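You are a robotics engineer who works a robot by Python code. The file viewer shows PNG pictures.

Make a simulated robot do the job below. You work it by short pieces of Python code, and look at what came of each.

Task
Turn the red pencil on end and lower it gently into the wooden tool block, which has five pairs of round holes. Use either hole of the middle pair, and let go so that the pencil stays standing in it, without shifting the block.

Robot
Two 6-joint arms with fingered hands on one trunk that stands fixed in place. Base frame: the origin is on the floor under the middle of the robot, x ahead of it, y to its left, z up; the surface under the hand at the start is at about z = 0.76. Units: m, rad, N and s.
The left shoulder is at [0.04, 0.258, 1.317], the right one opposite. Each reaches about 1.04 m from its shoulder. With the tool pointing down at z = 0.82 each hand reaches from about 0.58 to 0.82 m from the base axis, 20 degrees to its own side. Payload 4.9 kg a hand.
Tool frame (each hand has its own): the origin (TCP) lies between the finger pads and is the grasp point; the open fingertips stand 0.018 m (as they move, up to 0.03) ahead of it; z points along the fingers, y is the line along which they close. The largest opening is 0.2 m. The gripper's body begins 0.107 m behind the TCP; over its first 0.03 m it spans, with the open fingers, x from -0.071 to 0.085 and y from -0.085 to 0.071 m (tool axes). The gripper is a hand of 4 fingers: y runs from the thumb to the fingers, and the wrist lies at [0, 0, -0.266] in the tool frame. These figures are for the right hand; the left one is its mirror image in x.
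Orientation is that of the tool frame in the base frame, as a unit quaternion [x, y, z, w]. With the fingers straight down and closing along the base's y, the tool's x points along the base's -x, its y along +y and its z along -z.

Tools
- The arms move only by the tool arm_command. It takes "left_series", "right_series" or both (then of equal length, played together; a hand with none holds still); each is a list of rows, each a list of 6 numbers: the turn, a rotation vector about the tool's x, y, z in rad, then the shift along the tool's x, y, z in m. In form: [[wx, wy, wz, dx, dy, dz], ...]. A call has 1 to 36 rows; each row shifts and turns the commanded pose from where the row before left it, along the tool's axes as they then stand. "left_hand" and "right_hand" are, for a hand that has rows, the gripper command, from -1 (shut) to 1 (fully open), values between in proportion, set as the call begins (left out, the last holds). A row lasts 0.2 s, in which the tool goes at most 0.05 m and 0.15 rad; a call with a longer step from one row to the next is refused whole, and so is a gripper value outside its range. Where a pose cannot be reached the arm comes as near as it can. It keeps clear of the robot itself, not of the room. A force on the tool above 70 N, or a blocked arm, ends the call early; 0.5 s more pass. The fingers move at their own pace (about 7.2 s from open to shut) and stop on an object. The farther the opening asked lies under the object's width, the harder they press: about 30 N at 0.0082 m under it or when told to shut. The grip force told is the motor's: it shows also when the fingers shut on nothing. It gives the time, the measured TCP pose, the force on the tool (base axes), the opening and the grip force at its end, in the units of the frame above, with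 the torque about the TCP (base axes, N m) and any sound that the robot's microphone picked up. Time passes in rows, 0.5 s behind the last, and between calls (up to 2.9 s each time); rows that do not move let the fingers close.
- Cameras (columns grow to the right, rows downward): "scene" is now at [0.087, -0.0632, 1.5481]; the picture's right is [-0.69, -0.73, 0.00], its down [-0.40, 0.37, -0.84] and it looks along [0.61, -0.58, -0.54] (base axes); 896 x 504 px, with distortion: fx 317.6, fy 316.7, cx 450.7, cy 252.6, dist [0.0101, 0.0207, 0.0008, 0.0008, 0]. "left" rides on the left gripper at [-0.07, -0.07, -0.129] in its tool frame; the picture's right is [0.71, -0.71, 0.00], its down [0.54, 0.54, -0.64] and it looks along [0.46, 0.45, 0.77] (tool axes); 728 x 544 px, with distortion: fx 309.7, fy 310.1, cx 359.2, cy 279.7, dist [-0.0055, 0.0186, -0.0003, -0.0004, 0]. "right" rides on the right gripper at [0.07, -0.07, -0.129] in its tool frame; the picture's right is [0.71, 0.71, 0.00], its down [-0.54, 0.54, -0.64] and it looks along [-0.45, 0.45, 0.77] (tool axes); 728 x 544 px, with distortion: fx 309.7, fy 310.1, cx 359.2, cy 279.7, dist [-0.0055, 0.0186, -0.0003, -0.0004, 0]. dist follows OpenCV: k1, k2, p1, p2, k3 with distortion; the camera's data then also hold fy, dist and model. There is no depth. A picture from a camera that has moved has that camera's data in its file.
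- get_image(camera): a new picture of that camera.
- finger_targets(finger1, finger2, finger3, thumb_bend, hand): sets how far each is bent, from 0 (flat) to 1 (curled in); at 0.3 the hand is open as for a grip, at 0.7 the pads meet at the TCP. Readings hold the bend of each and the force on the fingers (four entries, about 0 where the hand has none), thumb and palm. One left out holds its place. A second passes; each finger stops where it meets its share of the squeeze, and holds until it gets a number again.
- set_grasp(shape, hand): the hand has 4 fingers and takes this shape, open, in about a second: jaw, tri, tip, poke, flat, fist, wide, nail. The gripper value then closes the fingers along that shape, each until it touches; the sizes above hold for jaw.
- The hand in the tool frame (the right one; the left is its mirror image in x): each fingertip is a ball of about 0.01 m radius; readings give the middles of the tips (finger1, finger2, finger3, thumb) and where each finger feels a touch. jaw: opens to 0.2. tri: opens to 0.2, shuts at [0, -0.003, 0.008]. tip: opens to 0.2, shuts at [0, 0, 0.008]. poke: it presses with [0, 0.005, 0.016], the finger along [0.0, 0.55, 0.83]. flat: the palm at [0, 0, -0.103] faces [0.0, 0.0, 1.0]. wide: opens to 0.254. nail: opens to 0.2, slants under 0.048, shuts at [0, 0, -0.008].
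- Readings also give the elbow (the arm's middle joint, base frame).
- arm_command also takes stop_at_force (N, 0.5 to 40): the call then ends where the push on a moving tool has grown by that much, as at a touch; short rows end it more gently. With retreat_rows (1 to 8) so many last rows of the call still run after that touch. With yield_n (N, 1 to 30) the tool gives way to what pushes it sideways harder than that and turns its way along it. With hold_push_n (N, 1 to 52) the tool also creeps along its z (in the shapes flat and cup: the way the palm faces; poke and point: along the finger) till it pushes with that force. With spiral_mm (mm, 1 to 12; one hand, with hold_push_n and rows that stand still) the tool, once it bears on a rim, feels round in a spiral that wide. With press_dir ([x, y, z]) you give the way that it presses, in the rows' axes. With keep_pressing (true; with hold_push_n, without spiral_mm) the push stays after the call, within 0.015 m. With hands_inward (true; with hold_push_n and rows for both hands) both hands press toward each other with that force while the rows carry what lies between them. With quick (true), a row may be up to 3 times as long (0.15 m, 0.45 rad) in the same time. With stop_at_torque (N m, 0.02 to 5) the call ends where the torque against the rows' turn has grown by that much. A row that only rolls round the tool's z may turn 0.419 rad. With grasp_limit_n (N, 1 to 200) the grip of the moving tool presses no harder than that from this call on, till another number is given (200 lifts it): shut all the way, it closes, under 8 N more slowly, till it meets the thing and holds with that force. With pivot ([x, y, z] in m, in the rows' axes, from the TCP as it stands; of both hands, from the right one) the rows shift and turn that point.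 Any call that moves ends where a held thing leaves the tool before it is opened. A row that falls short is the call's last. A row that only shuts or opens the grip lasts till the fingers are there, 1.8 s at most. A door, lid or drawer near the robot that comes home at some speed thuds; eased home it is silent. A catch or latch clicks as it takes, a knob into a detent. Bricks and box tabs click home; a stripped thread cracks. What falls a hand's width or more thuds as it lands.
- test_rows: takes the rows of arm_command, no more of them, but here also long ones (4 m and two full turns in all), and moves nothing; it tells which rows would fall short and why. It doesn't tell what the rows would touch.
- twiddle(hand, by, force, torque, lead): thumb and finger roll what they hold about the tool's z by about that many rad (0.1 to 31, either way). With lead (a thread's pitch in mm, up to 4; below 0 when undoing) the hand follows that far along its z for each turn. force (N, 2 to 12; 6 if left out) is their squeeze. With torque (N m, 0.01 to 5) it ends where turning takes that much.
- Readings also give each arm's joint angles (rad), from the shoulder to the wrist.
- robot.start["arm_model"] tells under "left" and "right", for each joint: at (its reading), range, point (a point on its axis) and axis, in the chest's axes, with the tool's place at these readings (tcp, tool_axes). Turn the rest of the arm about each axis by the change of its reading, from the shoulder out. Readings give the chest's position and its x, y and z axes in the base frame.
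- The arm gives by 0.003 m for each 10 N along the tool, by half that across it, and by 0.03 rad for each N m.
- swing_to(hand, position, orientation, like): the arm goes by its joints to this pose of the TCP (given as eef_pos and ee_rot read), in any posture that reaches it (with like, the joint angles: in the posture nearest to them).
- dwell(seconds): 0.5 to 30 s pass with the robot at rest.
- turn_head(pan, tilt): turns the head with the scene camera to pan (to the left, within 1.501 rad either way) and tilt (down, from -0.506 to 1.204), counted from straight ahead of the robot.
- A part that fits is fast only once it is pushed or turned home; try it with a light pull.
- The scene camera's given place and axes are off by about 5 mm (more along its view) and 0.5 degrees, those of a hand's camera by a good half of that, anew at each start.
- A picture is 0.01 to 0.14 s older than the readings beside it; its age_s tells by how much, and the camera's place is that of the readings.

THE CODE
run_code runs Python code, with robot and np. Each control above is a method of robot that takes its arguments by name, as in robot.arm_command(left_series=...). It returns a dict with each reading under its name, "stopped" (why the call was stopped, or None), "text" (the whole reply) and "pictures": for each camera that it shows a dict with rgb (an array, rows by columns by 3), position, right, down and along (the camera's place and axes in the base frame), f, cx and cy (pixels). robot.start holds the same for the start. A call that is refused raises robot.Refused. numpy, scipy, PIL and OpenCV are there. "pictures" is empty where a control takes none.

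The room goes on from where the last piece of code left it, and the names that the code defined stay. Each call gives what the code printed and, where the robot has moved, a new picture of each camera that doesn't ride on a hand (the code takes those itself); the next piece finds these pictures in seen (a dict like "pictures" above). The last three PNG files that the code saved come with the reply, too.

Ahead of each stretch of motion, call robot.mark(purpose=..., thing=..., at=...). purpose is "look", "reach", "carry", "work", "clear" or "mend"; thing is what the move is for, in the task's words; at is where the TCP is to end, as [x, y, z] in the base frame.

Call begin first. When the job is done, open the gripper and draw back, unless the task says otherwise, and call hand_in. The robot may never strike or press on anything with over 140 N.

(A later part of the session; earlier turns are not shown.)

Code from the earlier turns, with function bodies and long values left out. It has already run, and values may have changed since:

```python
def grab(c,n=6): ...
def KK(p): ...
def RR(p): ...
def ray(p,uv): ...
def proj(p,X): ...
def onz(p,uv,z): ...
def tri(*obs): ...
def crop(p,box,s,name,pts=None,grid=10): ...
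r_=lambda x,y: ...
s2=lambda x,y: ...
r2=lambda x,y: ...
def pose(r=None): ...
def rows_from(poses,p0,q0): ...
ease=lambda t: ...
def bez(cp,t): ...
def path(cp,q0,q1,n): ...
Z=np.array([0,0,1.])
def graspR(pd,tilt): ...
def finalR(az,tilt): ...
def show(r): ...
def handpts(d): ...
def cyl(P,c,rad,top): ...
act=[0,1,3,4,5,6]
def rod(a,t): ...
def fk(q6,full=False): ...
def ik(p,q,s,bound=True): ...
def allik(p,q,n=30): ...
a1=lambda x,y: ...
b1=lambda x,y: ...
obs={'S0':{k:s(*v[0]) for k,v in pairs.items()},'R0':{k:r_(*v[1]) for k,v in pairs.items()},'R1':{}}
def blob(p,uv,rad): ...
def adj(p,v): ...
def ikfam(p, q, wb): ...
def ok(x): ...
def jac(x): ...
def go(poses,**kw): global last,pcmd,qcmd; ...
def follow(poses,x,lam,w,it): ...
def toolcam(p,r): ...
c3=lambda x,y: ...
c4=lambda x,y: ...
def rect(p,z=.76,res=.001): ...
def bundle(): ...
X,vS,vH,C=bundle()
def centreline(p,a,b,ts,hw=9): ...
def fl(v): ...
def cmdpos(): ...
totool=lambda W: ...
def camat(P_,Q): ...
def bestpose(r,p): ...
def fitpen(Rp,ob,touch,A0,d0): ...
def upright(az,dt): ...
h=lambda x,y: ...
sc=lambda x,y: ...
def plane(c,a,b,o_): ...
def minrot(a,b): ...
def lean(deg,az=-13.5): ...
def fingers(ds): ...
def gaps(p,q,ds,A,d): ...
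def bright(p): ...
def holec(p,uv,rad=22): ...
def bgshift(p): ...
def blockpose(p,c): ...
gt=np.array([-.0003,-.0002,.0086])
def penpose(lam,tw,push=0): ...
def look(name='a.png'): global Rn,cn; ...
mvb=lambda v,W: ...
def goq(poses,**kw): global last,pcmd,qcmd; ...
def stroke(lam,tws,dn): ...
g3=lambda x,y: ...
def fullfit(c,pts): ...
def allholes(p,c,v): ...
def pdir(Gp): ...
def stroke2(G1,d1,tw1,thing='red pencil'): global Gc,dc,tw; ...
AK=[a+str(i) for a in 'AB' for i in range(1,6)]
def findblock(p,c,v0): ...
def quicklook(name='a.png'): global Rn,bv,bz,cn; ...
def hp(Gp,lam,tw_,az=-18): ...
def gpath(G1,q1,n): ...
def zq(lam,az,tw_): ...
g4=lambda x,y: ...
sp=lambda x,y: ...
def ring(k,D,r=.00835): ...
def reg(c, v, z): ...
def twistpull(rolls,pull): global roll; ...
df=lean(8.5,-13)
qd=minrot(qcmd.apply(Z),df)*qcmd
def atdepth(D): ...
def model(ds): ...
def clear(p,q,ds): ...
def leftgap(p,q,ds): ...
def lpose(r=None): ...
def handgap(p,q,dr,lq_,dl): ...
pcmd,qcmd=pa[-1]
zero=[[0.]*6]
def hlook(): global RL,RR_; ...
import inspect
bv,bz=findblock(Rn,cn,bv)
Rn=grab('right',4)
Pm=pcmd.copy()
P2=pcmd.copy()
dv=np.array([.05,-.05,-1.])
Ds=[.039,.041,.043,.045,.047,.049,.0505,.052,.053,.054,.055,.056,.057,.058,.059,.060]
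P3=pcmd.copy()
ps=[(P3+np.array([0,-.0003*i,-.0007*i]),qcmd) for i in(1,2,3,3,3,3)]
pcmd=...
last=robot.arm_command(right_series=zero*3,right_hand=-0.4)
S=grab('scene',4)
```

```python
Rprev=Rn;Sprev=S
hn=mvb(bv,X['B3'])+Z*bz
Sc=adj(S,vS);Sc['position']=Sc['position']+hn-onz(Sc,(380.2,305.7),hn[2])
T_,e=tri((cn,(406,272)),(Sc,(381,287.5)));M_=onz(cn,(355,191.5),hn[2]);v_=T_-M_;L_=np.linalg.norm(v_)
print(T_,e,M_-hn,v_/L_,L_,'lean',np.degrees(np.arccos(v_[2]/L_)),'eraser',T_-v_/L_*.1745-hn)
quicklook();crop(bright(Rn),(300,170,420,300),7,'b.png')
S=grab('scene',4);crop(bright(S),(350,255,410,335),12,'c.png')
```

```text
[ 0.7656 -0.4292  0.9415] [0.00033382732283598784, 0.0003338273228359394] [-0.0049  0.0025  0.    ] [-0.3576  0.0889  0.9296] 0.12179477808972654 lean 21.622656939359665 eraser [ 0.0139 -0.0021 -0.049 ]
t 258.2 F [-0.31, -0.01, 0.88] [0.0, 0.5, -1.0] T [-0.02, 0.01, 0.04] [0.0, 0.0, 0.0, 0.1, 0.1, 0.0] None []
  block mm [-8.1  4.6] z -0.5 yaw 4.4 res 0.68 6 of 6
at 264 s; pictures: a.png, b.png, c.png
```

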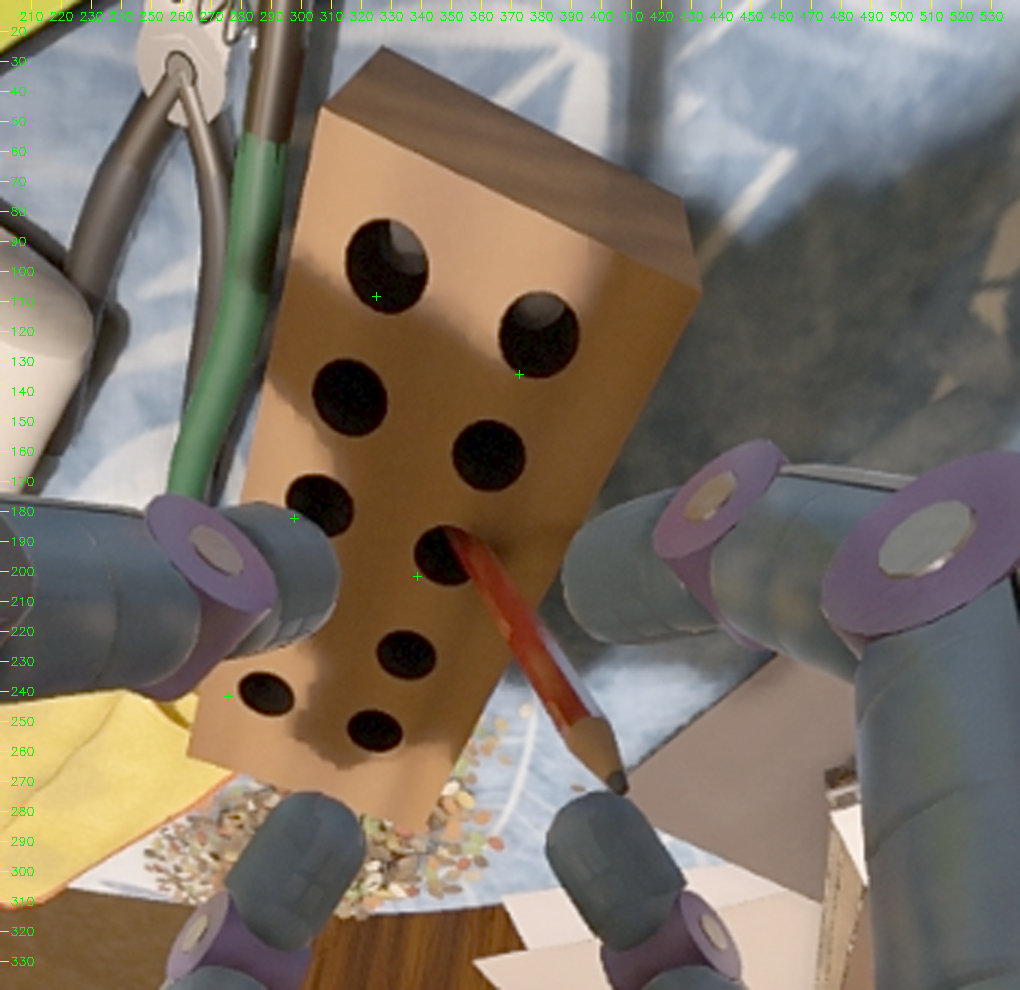

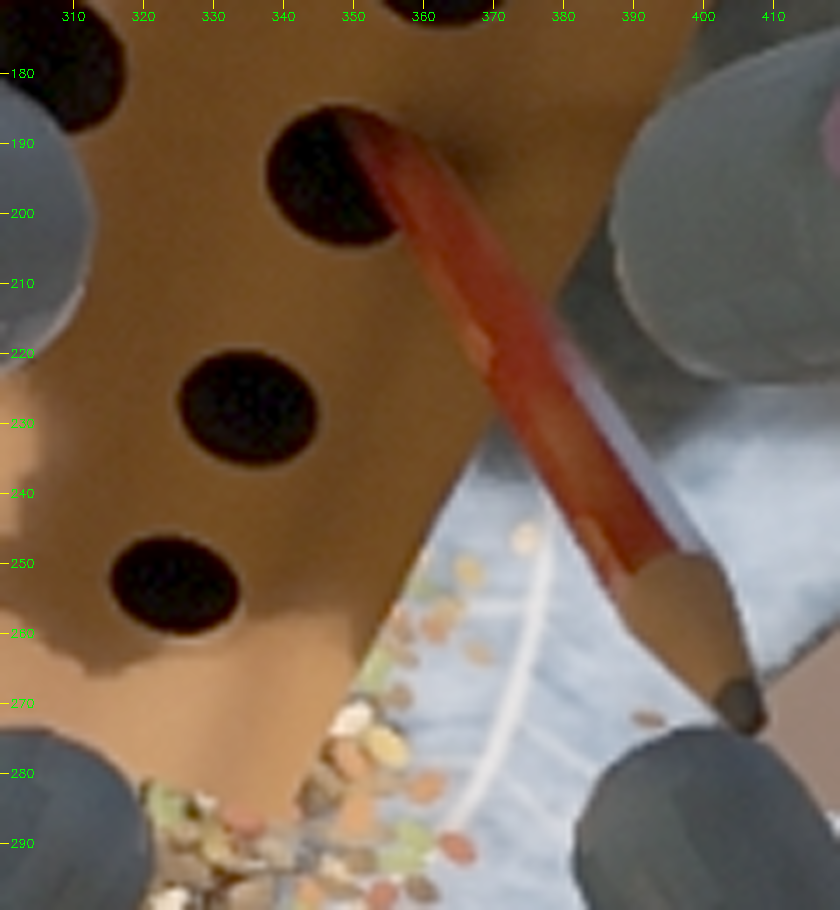

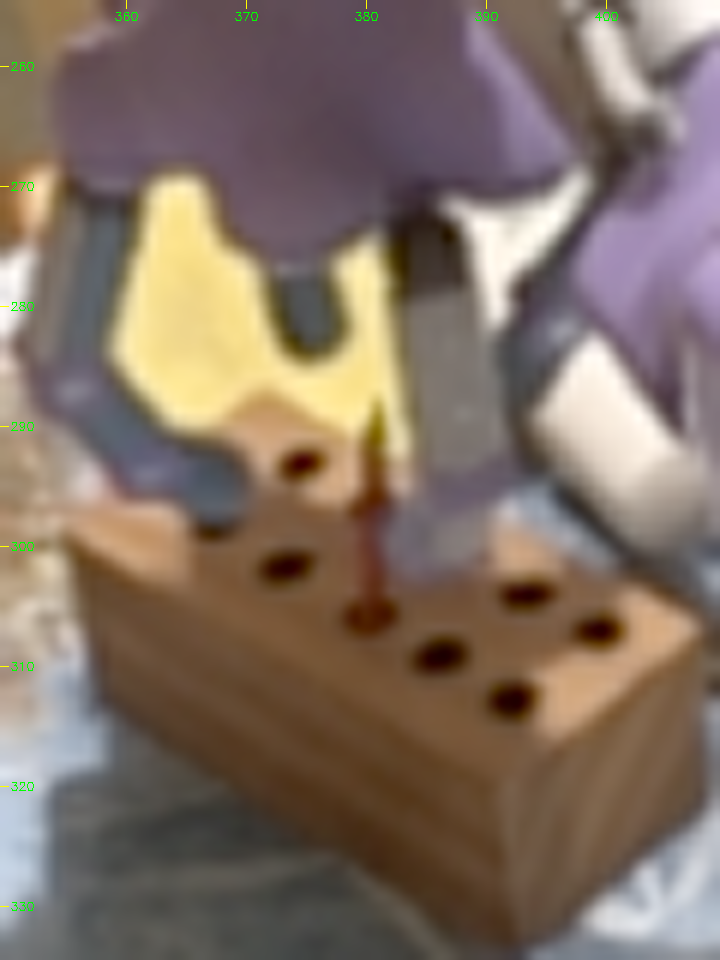

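```python
Rz=grab('right',24)
def enh(p,g=.4,top=120):
    q_=dict(p);q_['rgb']=(255*np.clip(p['rgb']/top,0,1)**g).astype(np.uint8);return q_
crop(enh(Rz),(295,72,405,215),8,'a.png')
a=np.linspace(0,2*np.pi,17)[:-1];ring=np.c_[np.cos(a),np.sin(a),0*a]*.00835
crop(enh(Rz),(308,72,400,140),14,'b.png',proj(cn,np.vstack([mvb(bv,X[k])+ring-Z*D for k in('A1','B1') for D in(.026,)])))
print(findblock(Rz,cn,bv))
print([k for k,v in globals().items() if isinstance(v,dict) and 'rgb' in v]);print(list(obs))
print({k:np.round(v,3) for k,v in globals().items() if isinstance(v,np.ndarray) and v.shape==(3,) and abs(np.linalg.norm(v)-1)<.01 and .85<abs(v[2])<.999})
```

```text
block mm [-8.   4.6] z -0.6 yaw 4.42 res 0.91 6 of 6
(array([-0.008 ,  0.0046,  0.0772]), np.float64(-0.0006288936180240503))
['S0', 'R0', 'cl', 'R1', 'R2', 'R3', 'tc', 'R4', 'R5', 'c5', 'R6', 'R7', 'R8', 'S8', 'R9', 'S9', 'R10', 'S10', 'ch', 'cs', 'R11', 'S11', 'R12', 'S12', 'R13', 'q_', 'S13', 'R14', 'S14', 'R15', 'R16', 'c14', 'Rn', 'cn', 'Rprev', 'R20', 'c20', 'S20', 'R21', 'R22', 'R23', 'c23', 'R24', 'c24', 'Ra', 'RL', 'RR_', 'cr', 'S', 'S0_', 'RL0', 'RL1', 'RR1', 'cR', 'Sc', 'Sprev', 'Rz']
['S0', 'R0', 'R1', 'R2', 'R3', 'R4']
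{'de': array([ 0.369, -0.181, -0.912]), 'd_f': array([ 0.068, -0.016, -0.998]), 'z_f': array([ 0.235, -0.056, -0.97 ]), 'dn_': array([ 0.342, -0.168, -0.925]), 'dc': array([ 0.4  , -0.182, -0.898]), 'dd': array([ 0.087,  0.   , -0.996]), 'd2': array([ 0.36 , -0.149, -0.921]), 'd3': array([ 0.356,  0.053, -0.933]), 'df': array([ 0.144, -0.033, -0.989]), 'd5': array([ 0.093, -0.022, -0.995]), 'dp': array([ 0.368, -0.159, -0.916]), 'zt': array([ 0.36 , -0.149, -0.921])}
at 270 s; pictures: a.png, b.png
```

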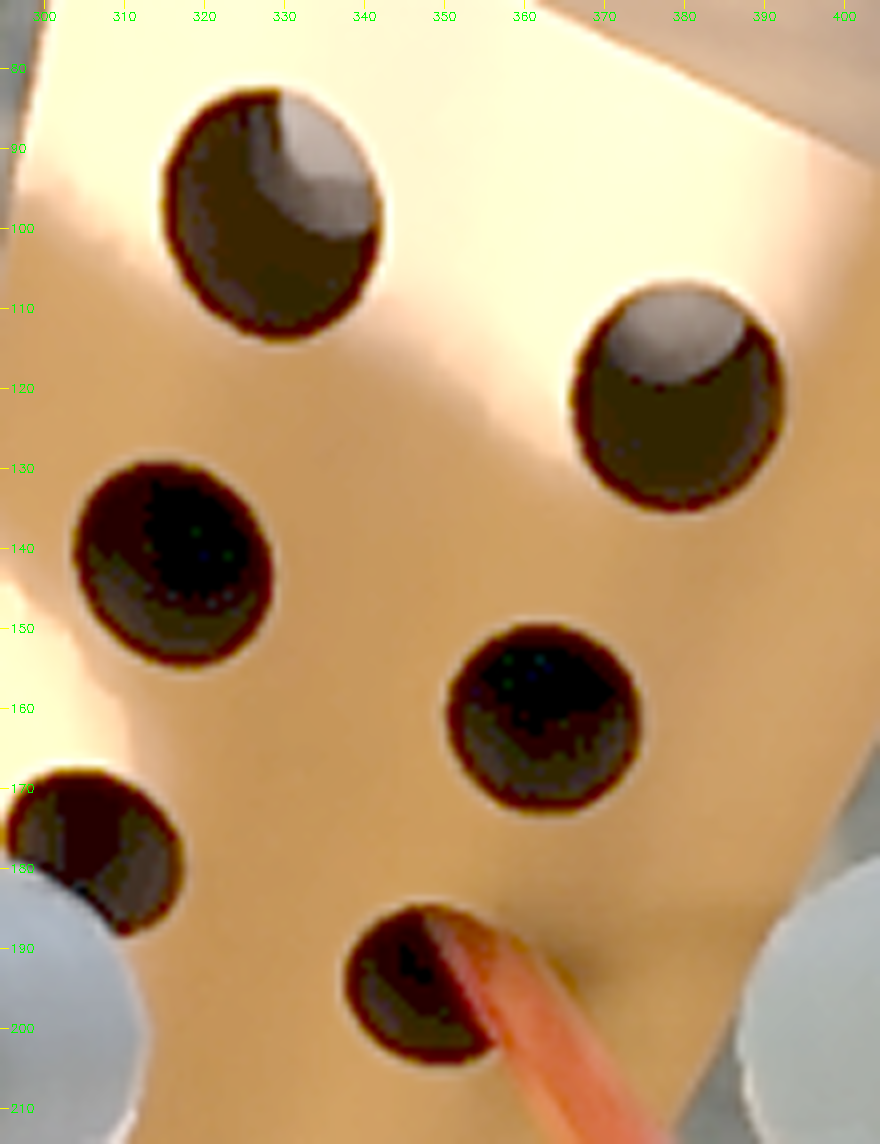

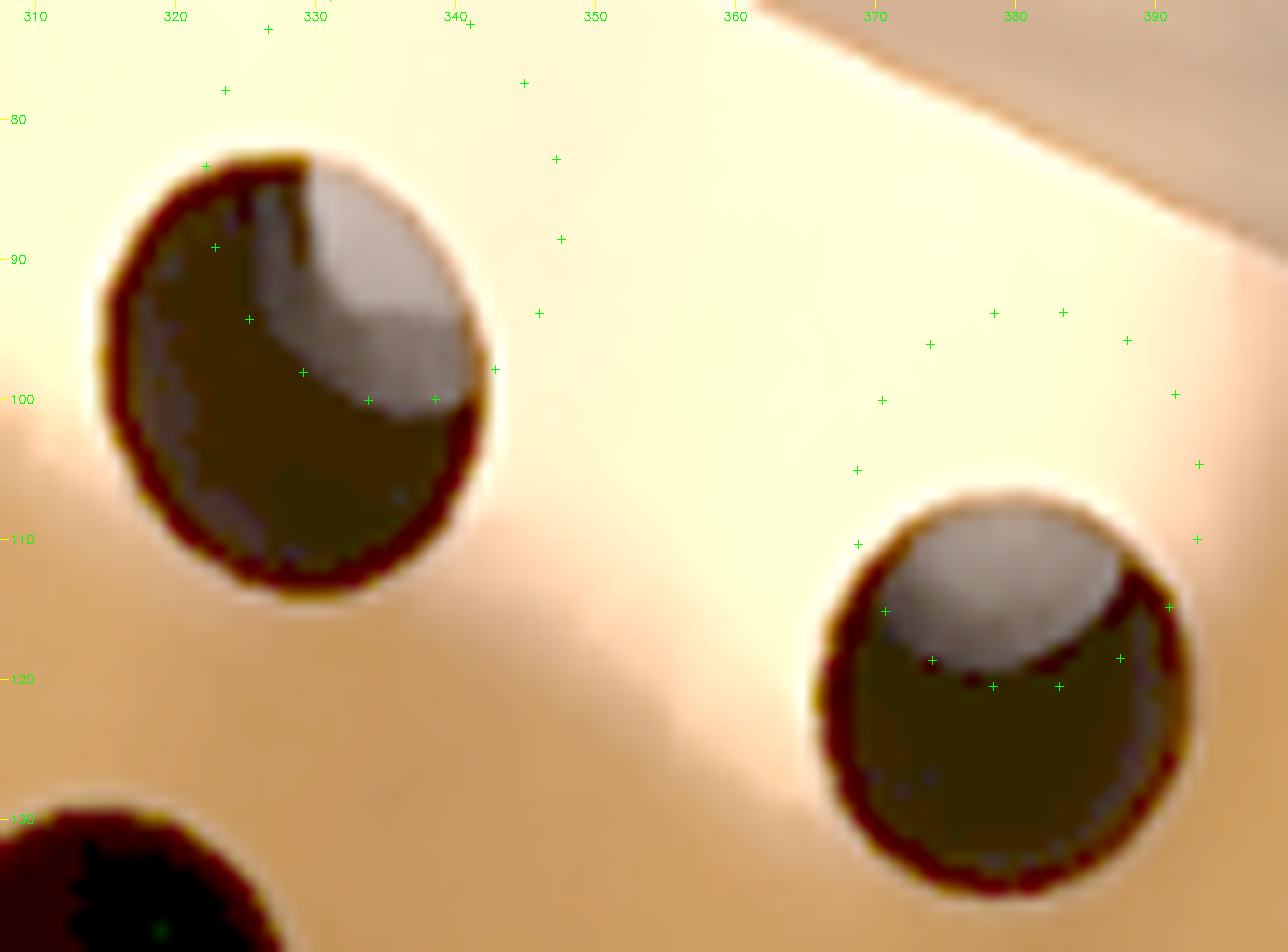

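```python
print(twistpull.__code__.co_filename,atdepth.__code__.co_filename,findblock.__code__.co_filename,gaps.__code__.co_filename,clear.__code__.co_filename)
for f_ in (gaps,findblock,quicklook,twistpull,atdepth,clear):
    print('#####',f_.__name__);print(''.join(inspect.findsource(f_)[0])[:2600])
```

```text
##### quicklook
AK=[a+str(i) for a in 'AB' for i in range(1,6)]
##### twistpull
##### atdepth
hn=mvb(bv,X['B3'])+Z*bz;Lg=.1745-sgrip
df=lean(8.5,-13);qd=minrot(qcmd.apply(Z),df)*qcmd
##### clear
bv=np.array([-.0043,.0088,np.radians(5.65)]);hn=mvb(bv,X['B3'])
R24=grab('right',2);v_,z_=findblock(R24,cn,bv);c24=dict(cn);c24['position']=cn['position']-np.r_[v_[:2]-bv[:2],z_];bz=0
crop(bright(R24),(200,10,540,340),3,'a.png',proj(c24,np.vstack([ring('B1',.028),ring('A1',.035)])))
E=onz(c24,g4(648,713),hn[2]+.105);rim=hn+np.array([-.0047,.0025,0]);dp=(rim-E)/np.linalg.norm(rim-E);print(E-hn,np.degrees(np.arccos(-dp[2])))
tabz=.76
print('paper corner',onz(adj(R0,vH),(403,340),tabz+.003),'notebook corner',tri((adj(R0,vH),(438.5,335)),(adj(S0,vS),(328,336))))
cor={k:mvb(bv,X[k]) for k in('c1','c2','c3','c4')};print(cor)
ex=(cor['c3']+cor['c4']-cor['c1']-cor['c2']);ex[2]=0;ex/=np.linalg.norm(ex);ey=np.cross(Z,ex);Bc=mvb(bv,BC)
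cpt=Bc+ex*.055+ey*.0385;cpt[2]=.812;cpt_home=Rot.from_rotvec([0,0,-bv[2]]).apply(cpt-Bc)+BC;print(cpt,cpt_home-cpt)
qn=finalR(np.radians(-14),np.radians(40))*Rot.from_rotvec([0,0,np.radians(28)]);th=np.array([0,-.11,.008])
pn0=cpt+ey*.018-qn.apply(th);pn1=cpt_home+ey*.0085-qn.apply(th);print(pn0,pn1,qn.apply(th))
pr
at 270 s; pictures: none, as the robot has not moved
```

```python
robot.mark(purpose='mend',thing='red pencil',at=[float(x) for x in pcmd])
last=robot.arm_command(right_series=zero*3,right_hand=-0.68,grasp_limit_n=2)
print(last['right_fingertips'],last.get('right_touch'))
quicklook();crop(bright(Rn),(300,170,420,320),6,'b.png')
```

```text
[[0.0264, -0.0002, 0.0076], [-0.0001, 0.026, 0.0075], [-0.0261, -0.0005, 0.0078], [-0.0003, -0.0267, 0.0081]] None
t 271.7 F [0.12, -0.02, 0.03] [-0.1, -0.3, 0.0] T [0.02, -0.01, 0.04] [0.1, 0.1, 0.1, 0.0, 0.0, 0.0] None []
  block mm [-7.8  4.6] z -1.3 yaw 4.36 res 0.61 5 of 5
at 272 s; pictures: scene, a.png, b.png
```

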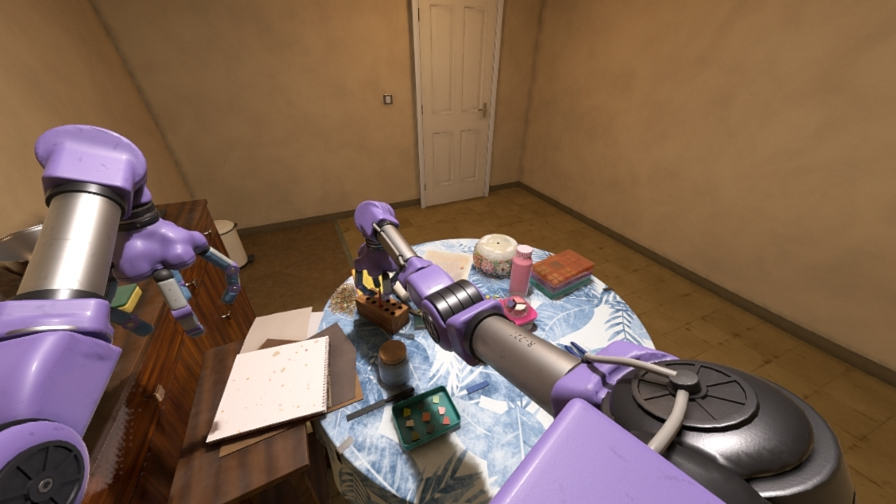

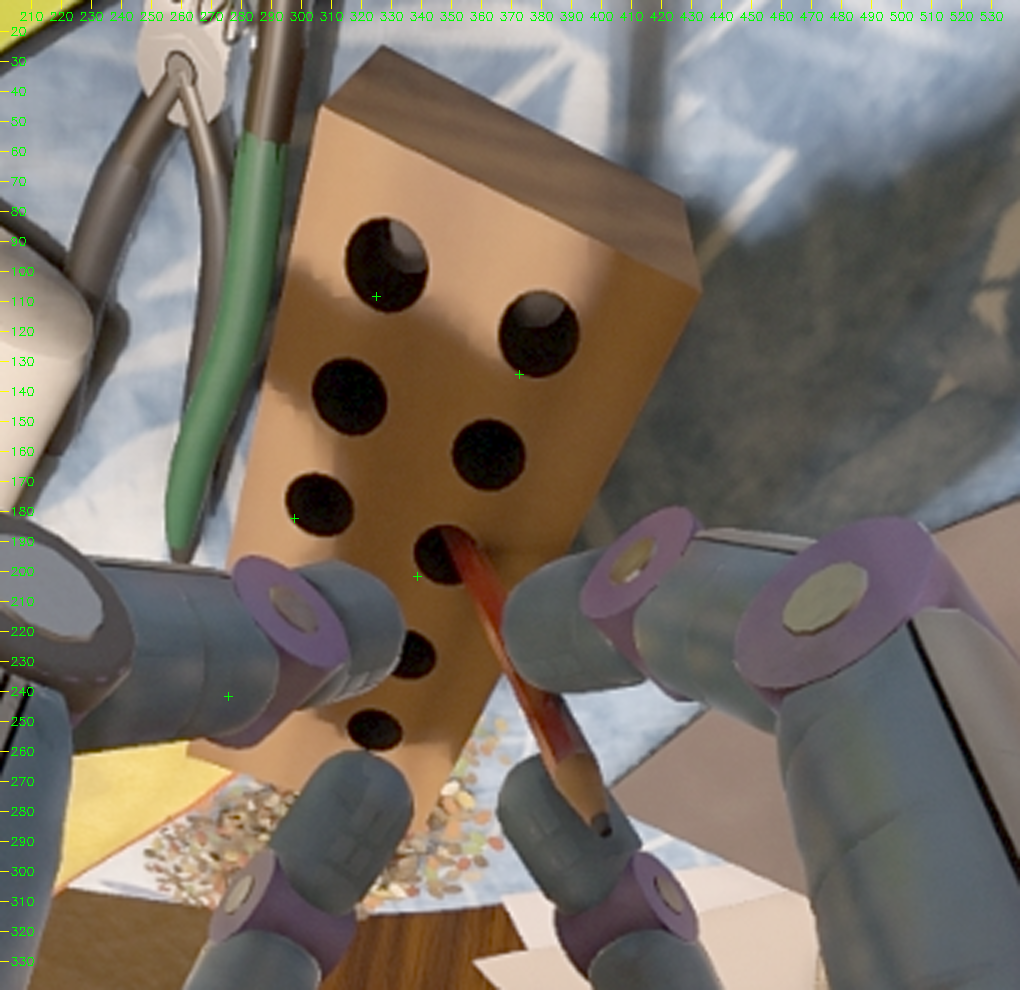

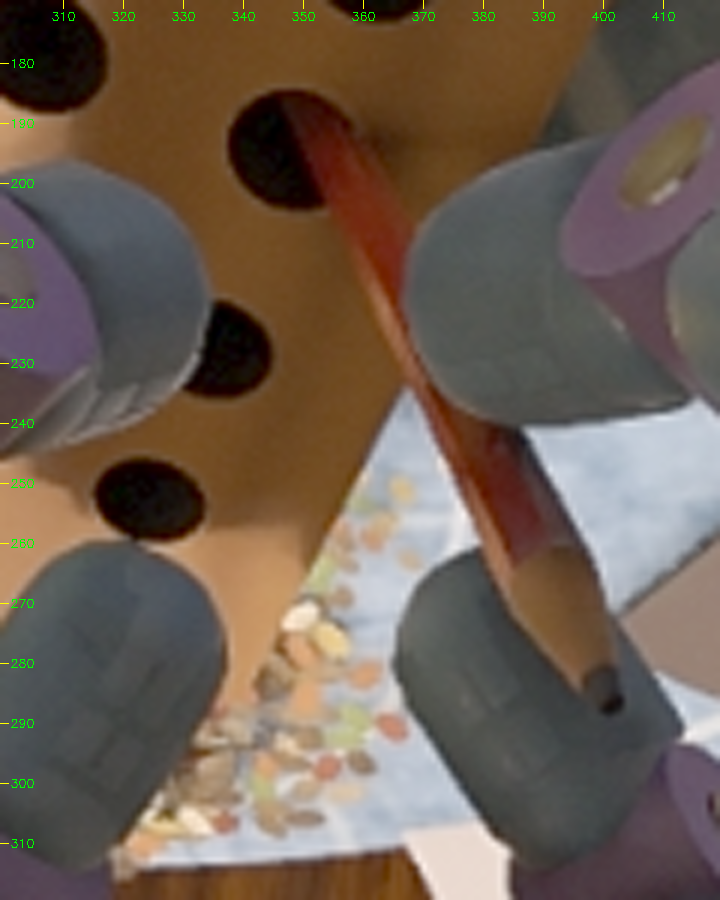

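```python
def pen(uvT,uvM,L=.1215):
    hn_=mvb(bv,X['B3'])+Z*bz;M=onz(cn,uvM,hn_[2]);o,d=ray(cn,uvT);b=(M-o)@d;t=b-np.sqrt(max(L*L-((M-o)@(M-o)-b*b),0));T=o+d*t;v=(T-M)/L
    Q=pose()[1];m=Q.inv().apply(M-pcmd);vt=Q.inv().apply(v);g=m+vt*(gt[2]-m[2])/vt[2]
    print('mouth',M-hn_,'dir',v,'lean',round(np.degrees(np.arccos(v[2])),1),'at tips (tool)',g);return M,v,g
Rb=Rn;Rn=grab('right',1);print('changed px',(np.abs(Rn['rgb'][230:310,360:420].astype(int)-Rb['rgb'][230:310,360:420]).max(2)>30).sum())
M_,v_,g_=pen((401,287),(353.3,192))
crop(bright(Rn),(300,170,420,320),6,'c.png')
if (np.abs(Rn['rgb'][230:310,360:420].astype(int)-Rb['rgb'][230:310,360:420]).max(2)>30).sum()<150:
    p1=pcmd+qcmd.apply([g_[0]*.55,g_[1],0])*[1,1,0]
    robot.mark(purpose='mend',thing='red pencil',at=[float(x) for x in p1])
    goq(path([pcmd,p1],qcmd,qcmd,2)+[(p1,qcmd)]*4,right_hand=-0.9)
    print(last['right_fingertips'],last.get('right_touch'))
    quicklook();crop(bright(Rn),(300,170,420,320),6,'b.png')
```

```text
changed px 127
mouth [-0.0038  0.0018  0.    ] dir [-0.3091  0.1219  0.9432] lean 19.4 at tips (tool) [0.0146 0.007  0.0086]
[[0.014, -0.0003, 0.0075], [0.0, 0.0139, 0.0066], [-0.0144, 0.0001, 0.0077], [0.0007, -0.0139, 0.0065]] None
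t 276.6 F [0.01, 0.03, 0.13] [-0.5, -0.4, -0.5] T [0.0, 0.01, -0.01] [0.0, 0.1, 0.1, 0.0, 0.0, 0.0] None []
  block mm [-8.4  4.7] z -1.0 yaw 4.42 res 0.2 4 of 4
at 277 s; pictures: scene, c.png, a.png, b.png
```

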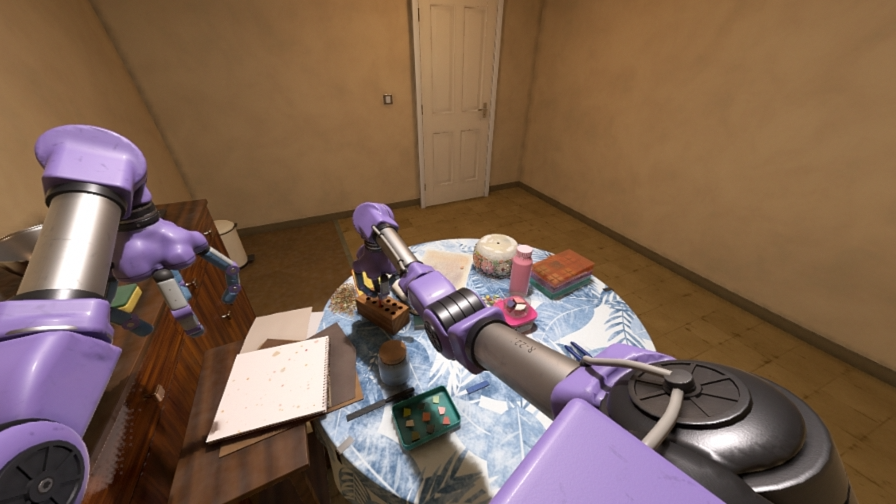

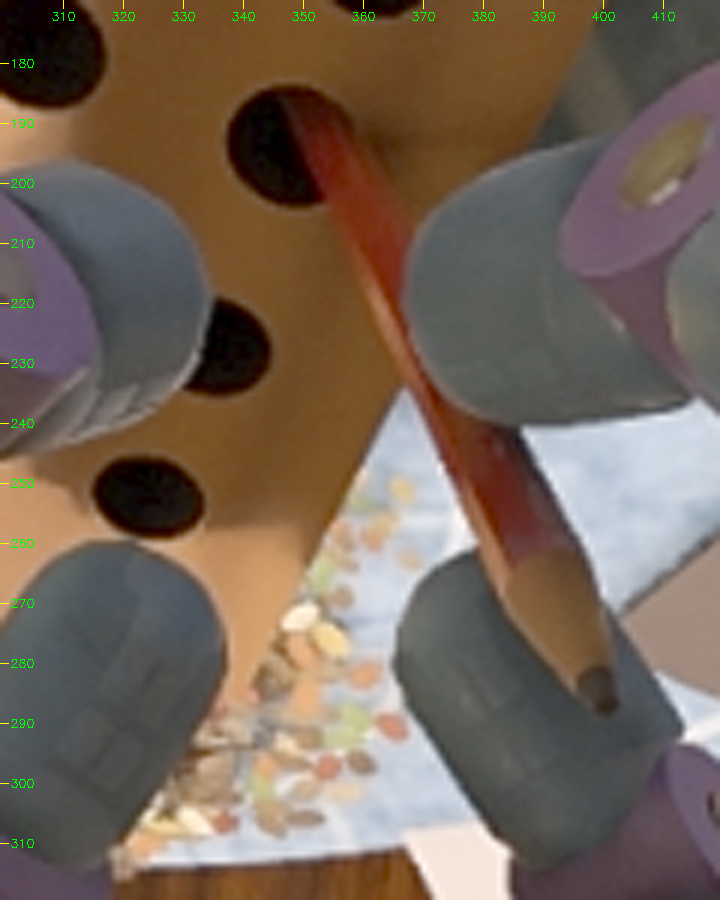

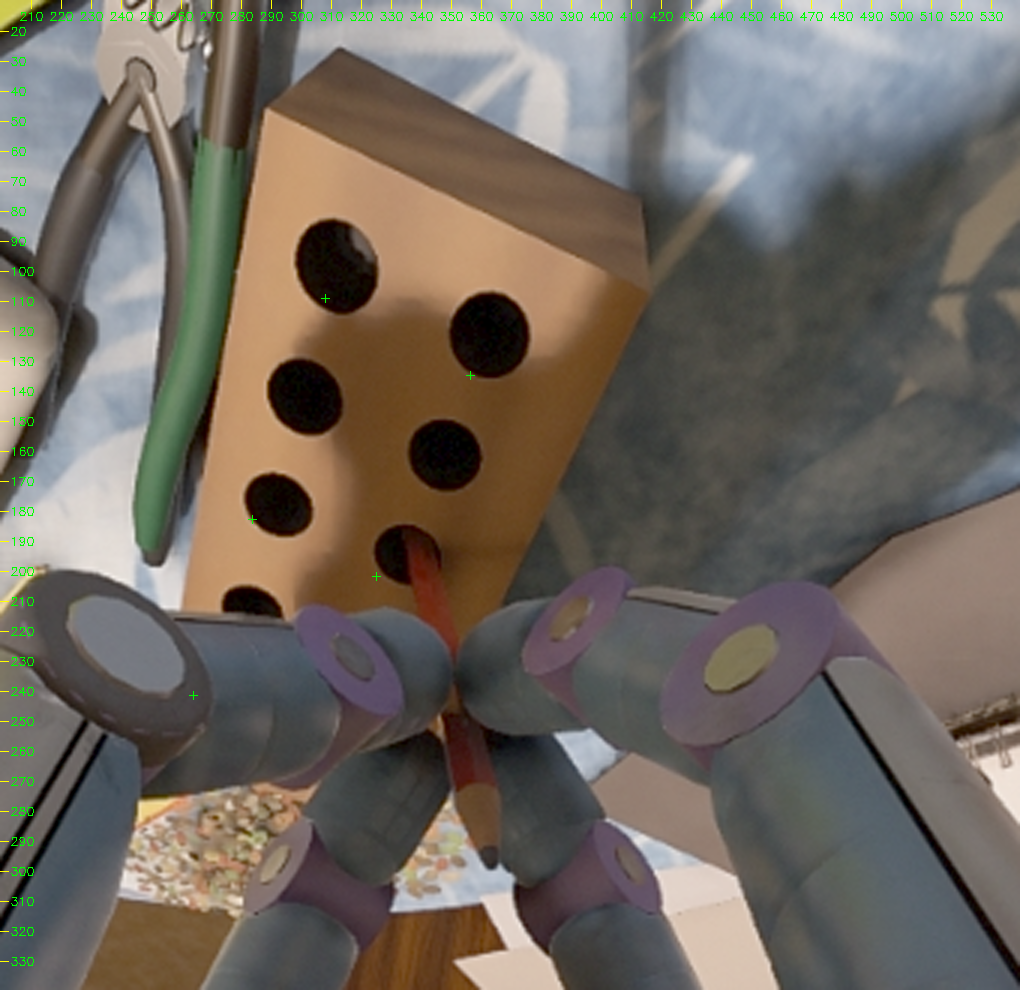

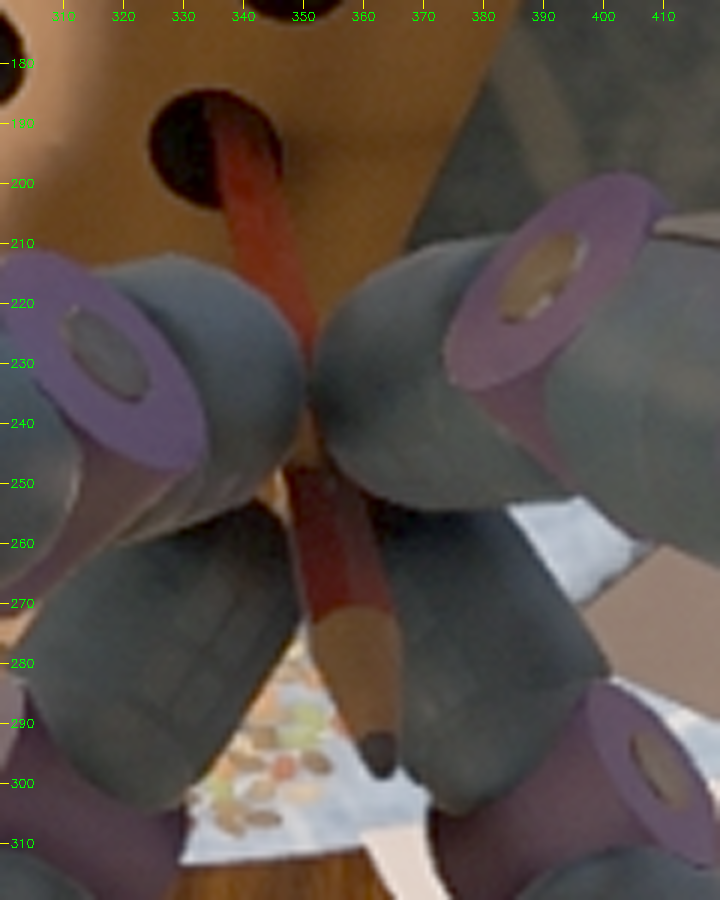

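```python
M_,v_,g_=pen((363,298),(340,191.5))
crop(enh(grab('right',6),.55,200),(318,178,362,226),20,'b.png')
hn=mvb(bv,X['B3'])+Z*bz
ex=mvb(bv,X['B5'])-mvb(bv,X['B1'])+mvb(bv,X['A5'])-mvb(bv,X['A1']);ex[2]=0;ex/=np.linalg.norm(ex);ey=np.cross(Z,ex);print(ex,ey)
G_=pcmd+qcmd.apply(gt);print('cage rel hole',(G_-hn)@ex,(G_-hn)@ey,(G_-hn)[2])
def cage(a,b):
    g=hn+ex*a+ey*b;g[2]=G_[2];return g-qd.apply(gt)
for a,b in((.015,0),(.01,-.01),(0,-.012),(0,.012)):print(ik(cage(a,b),qd,np.array(last['right_joint angles'])[act]))
print({k:np.round([(mvb(bv,X[k])-hn)@ex,(mvb(bv,X[k])-hn)@ey],4) for k in X if k in AK or k[0]=='c'})
```

```text
mouth [-0.0042  0.0018  0.    ] dir [-0.2448  0.1037  0.964 ] lean 15.4 at tips (tool) [ 0.0021 -0.0003  0.0086]
[0.9848 0.1737 0.    ] [-0.1737  0.9848  0.    ]
cage rel hole -0.019625066319960176 0.013276965968641053 0.07829108442278987
(array([ 1.2943,  0.2229,  0.1701,  0.5192, -1.5604, -1.0901]), np.float64(0.006033076483862462))
(array([ 1.2933,  0.2372,  0.1701,  0.5259, -1.5616, -1.1042]), np.float64(0.005559311639586851))
(array([ 1.2397,  0.2463,  0.2687,  0.5721, -1.638 , -1.0758]), np.float64(2.6737224788170705e-10))
(array([ 1.1189,  0.2225,  0.497 ,  0.6456, -1.7813, -0.9708]), np.float64(8.267996485633375e-12))
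{'A1': array([-0.0557, -0.0328]), 'A2': array([-0.0279, -0.0327]), 'A3': array([-0.    , -0.0328]), 'A4': array([ 0.0333, -0.0327]), 'A5': array([ 0.0636, -0.0329]), 'B1': array([-0.0558, -0.0001]), 'B2': array([-0.0278,  0.    ]), 'B3': array([0., 0.]), 'B4': array([ 0.0334, -0.    ]), 'B5': array([ 0.0638, -0.    ]), 'c1': array([-0.0745, -0.0516]), 'c2': array([-0.0762,  0.0259]), 'c3': array([0.1003, 0.0256]), 'c4': array([ 0.0972, -0.0498]), 'cone': array([-0.173 ,  0.1798])}
at 281 s; pictures: b.png
```

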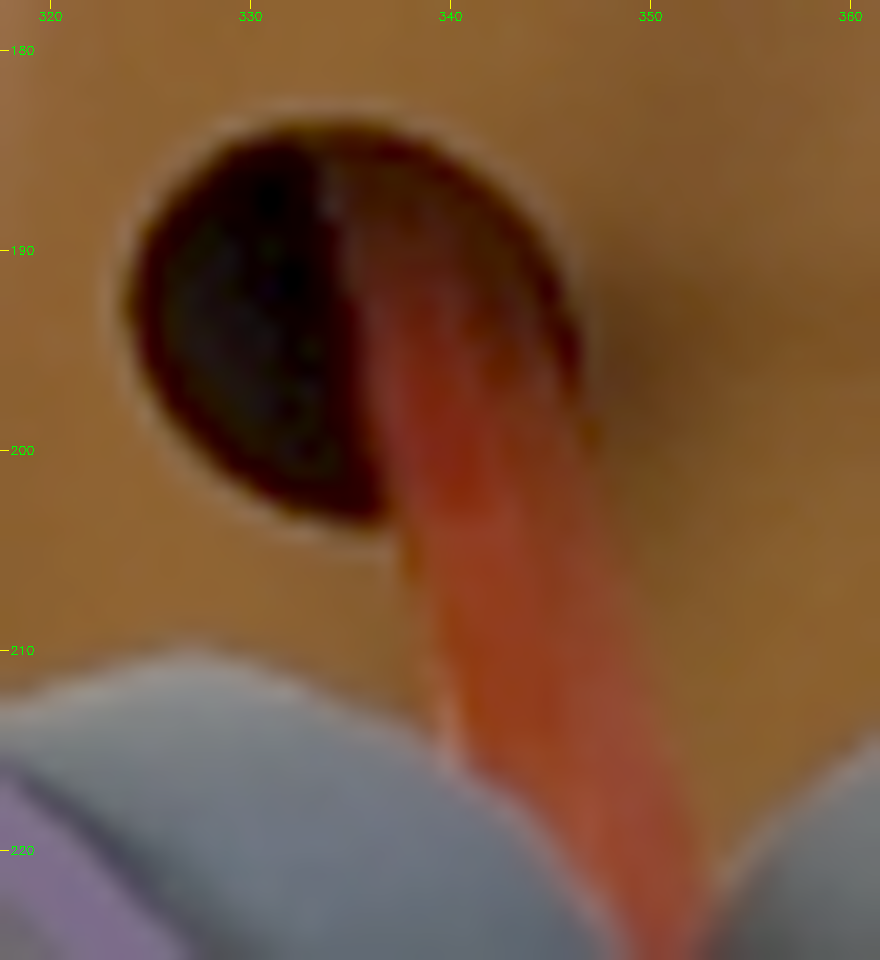

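```python
qe=minrot(df,lean(11.5,-13))*qd
def cg(a,b):
    g=hn+ex*a+ey*b;g[2]=G_[2];return g
ps=gpath(cg(.002,-.001),qe,8)
t_=robot.test_rows(right_series=rows_from(ps+[(cg(.016,0)-qe.apply(gt),qe)],pcmd,qcmd))['text'];print(t_)
robot.mark(purpose='mend',thing='red pencil',at=[float(x) for x in ps[-1][0]])
goq(ps,stop_at_force=2.0)
if last['stopped']:pcmd=cmdpos().mean(0)
print(last['right_fingertips'],last.get('right_touch'))
quicklook();crop(bright(Rn),(300,170,420,320),7,'b.png')
S=grab('scene',3);crop(bright(S),(350,255,410,335),12,'c.png')
```

```text
every row is in reach
right fingertips at the last pose, as now bent (base frame): [[0.815, -0.436, 0.903], [0.833, -0.424, 0.906], [0.844, -0.443, 0.909], [0.826, -0.454, 0.906]]
[[0.0147, 0.0002, 0.0081], [0.0003, 0.0153, 0.0075], [-0.0146, -0.0006, 0.0081], [-0.0005, -0.0152, 0.0086]] None
t 285.7 F None [-0.5, 0.0, 0.2] T [0.01, -0.02, 0.0] [0.0, 0.0, 0.0, 0.0, 0.0, 0.0] None []
  block mm [-9.5  3.1] z -0.8 yaw 4.88 res 0.34 4 of 4
at 287 s; pictures: scene, a.png, b.png, c.png
```

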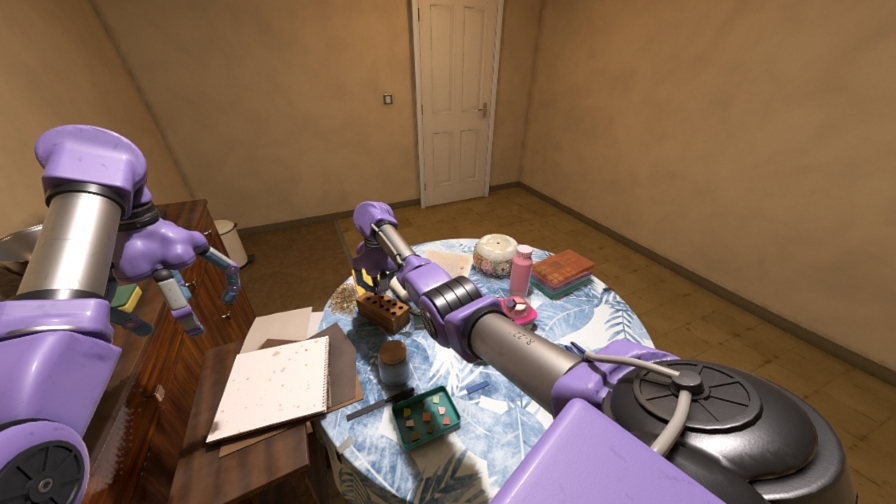

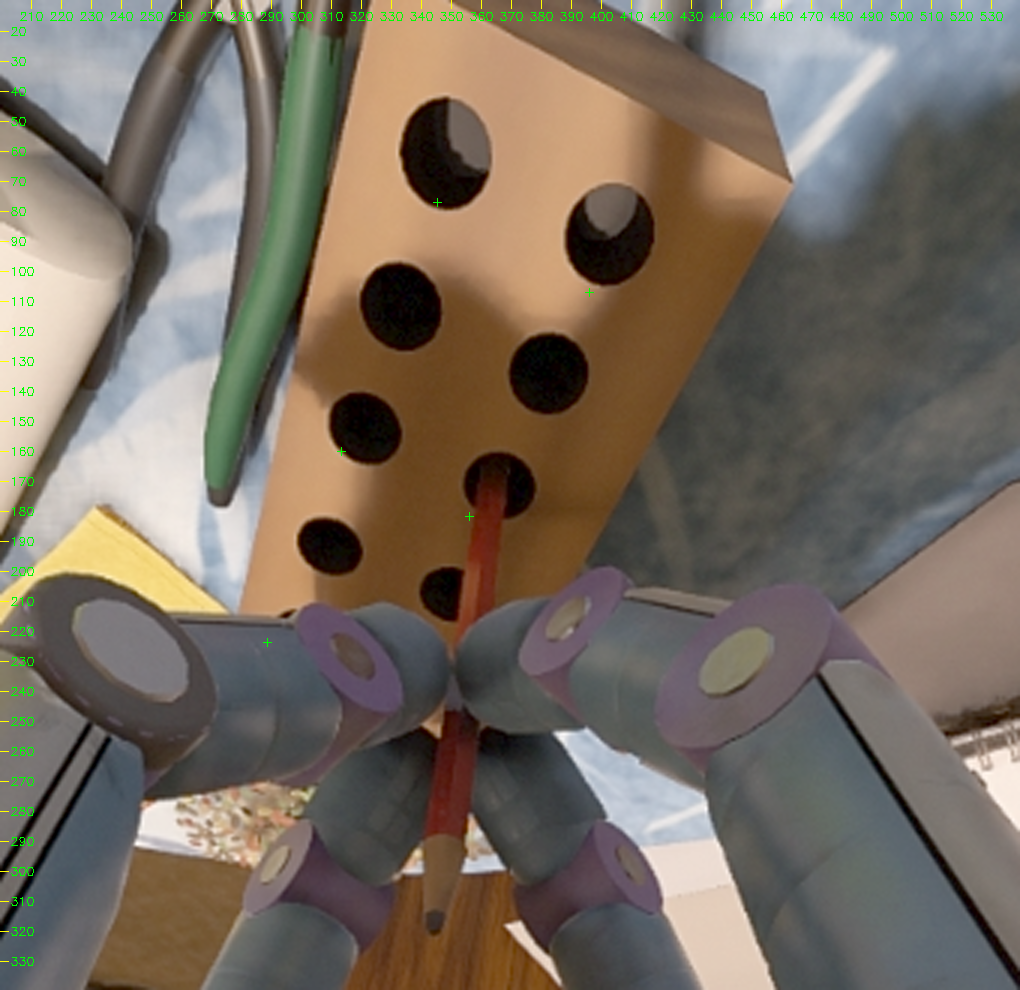

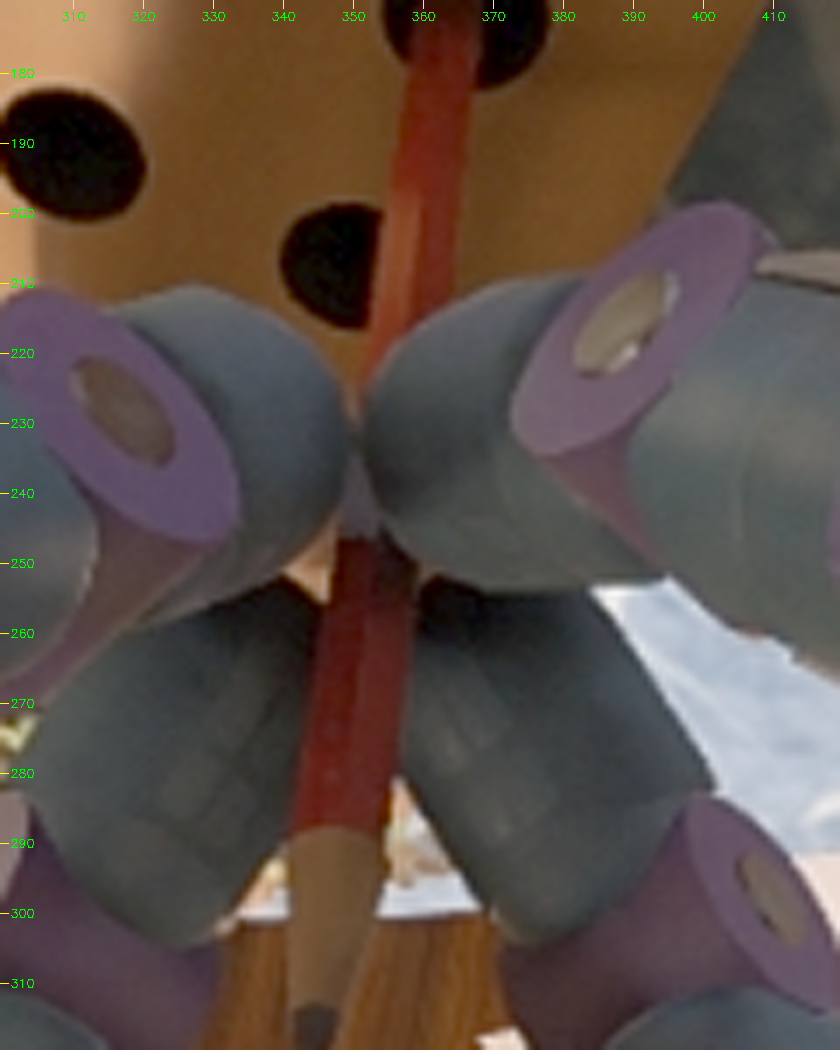

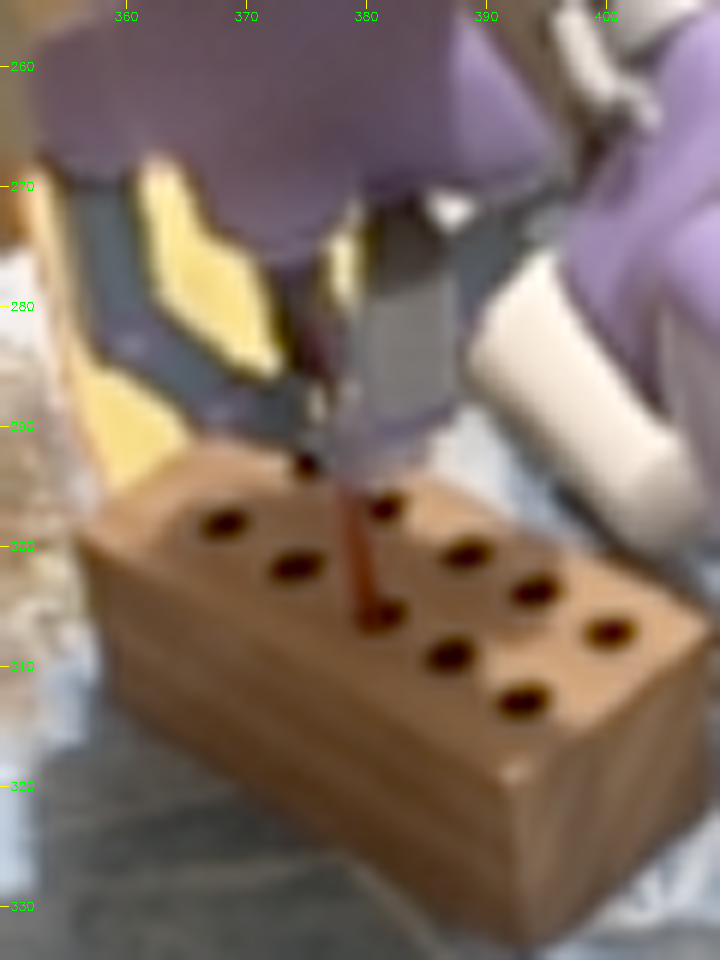

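```python
M_,v_,g_=pen((344.3,319.5),(363.2,172.5))
quicklook();crop(bright(Rn),(300,150,420,330),6,'b.png')
S=grab('scene',3);crop(bright(S),(350,255,410,335),12,'c.png')
```

```text
mouth [ 0.0019 -0.0013  0.    ] dir [0.0006 0.052  0.9986] lean 3.0 at tips (tool) [0.0013 0.001  0.0086]
t 285.7 F None [-0.5, 0.0, 0.2] T [0.01, -0.02, 0.0] [0.0, 0.0, 0.0, 0.0, 0.0, 0.0] None []
  block mm [-10.    2.4] z -0.6 yaw 4.83 res 0.45 4 of 4
at 292 s; pictures: a.png, b.png, c.png
```

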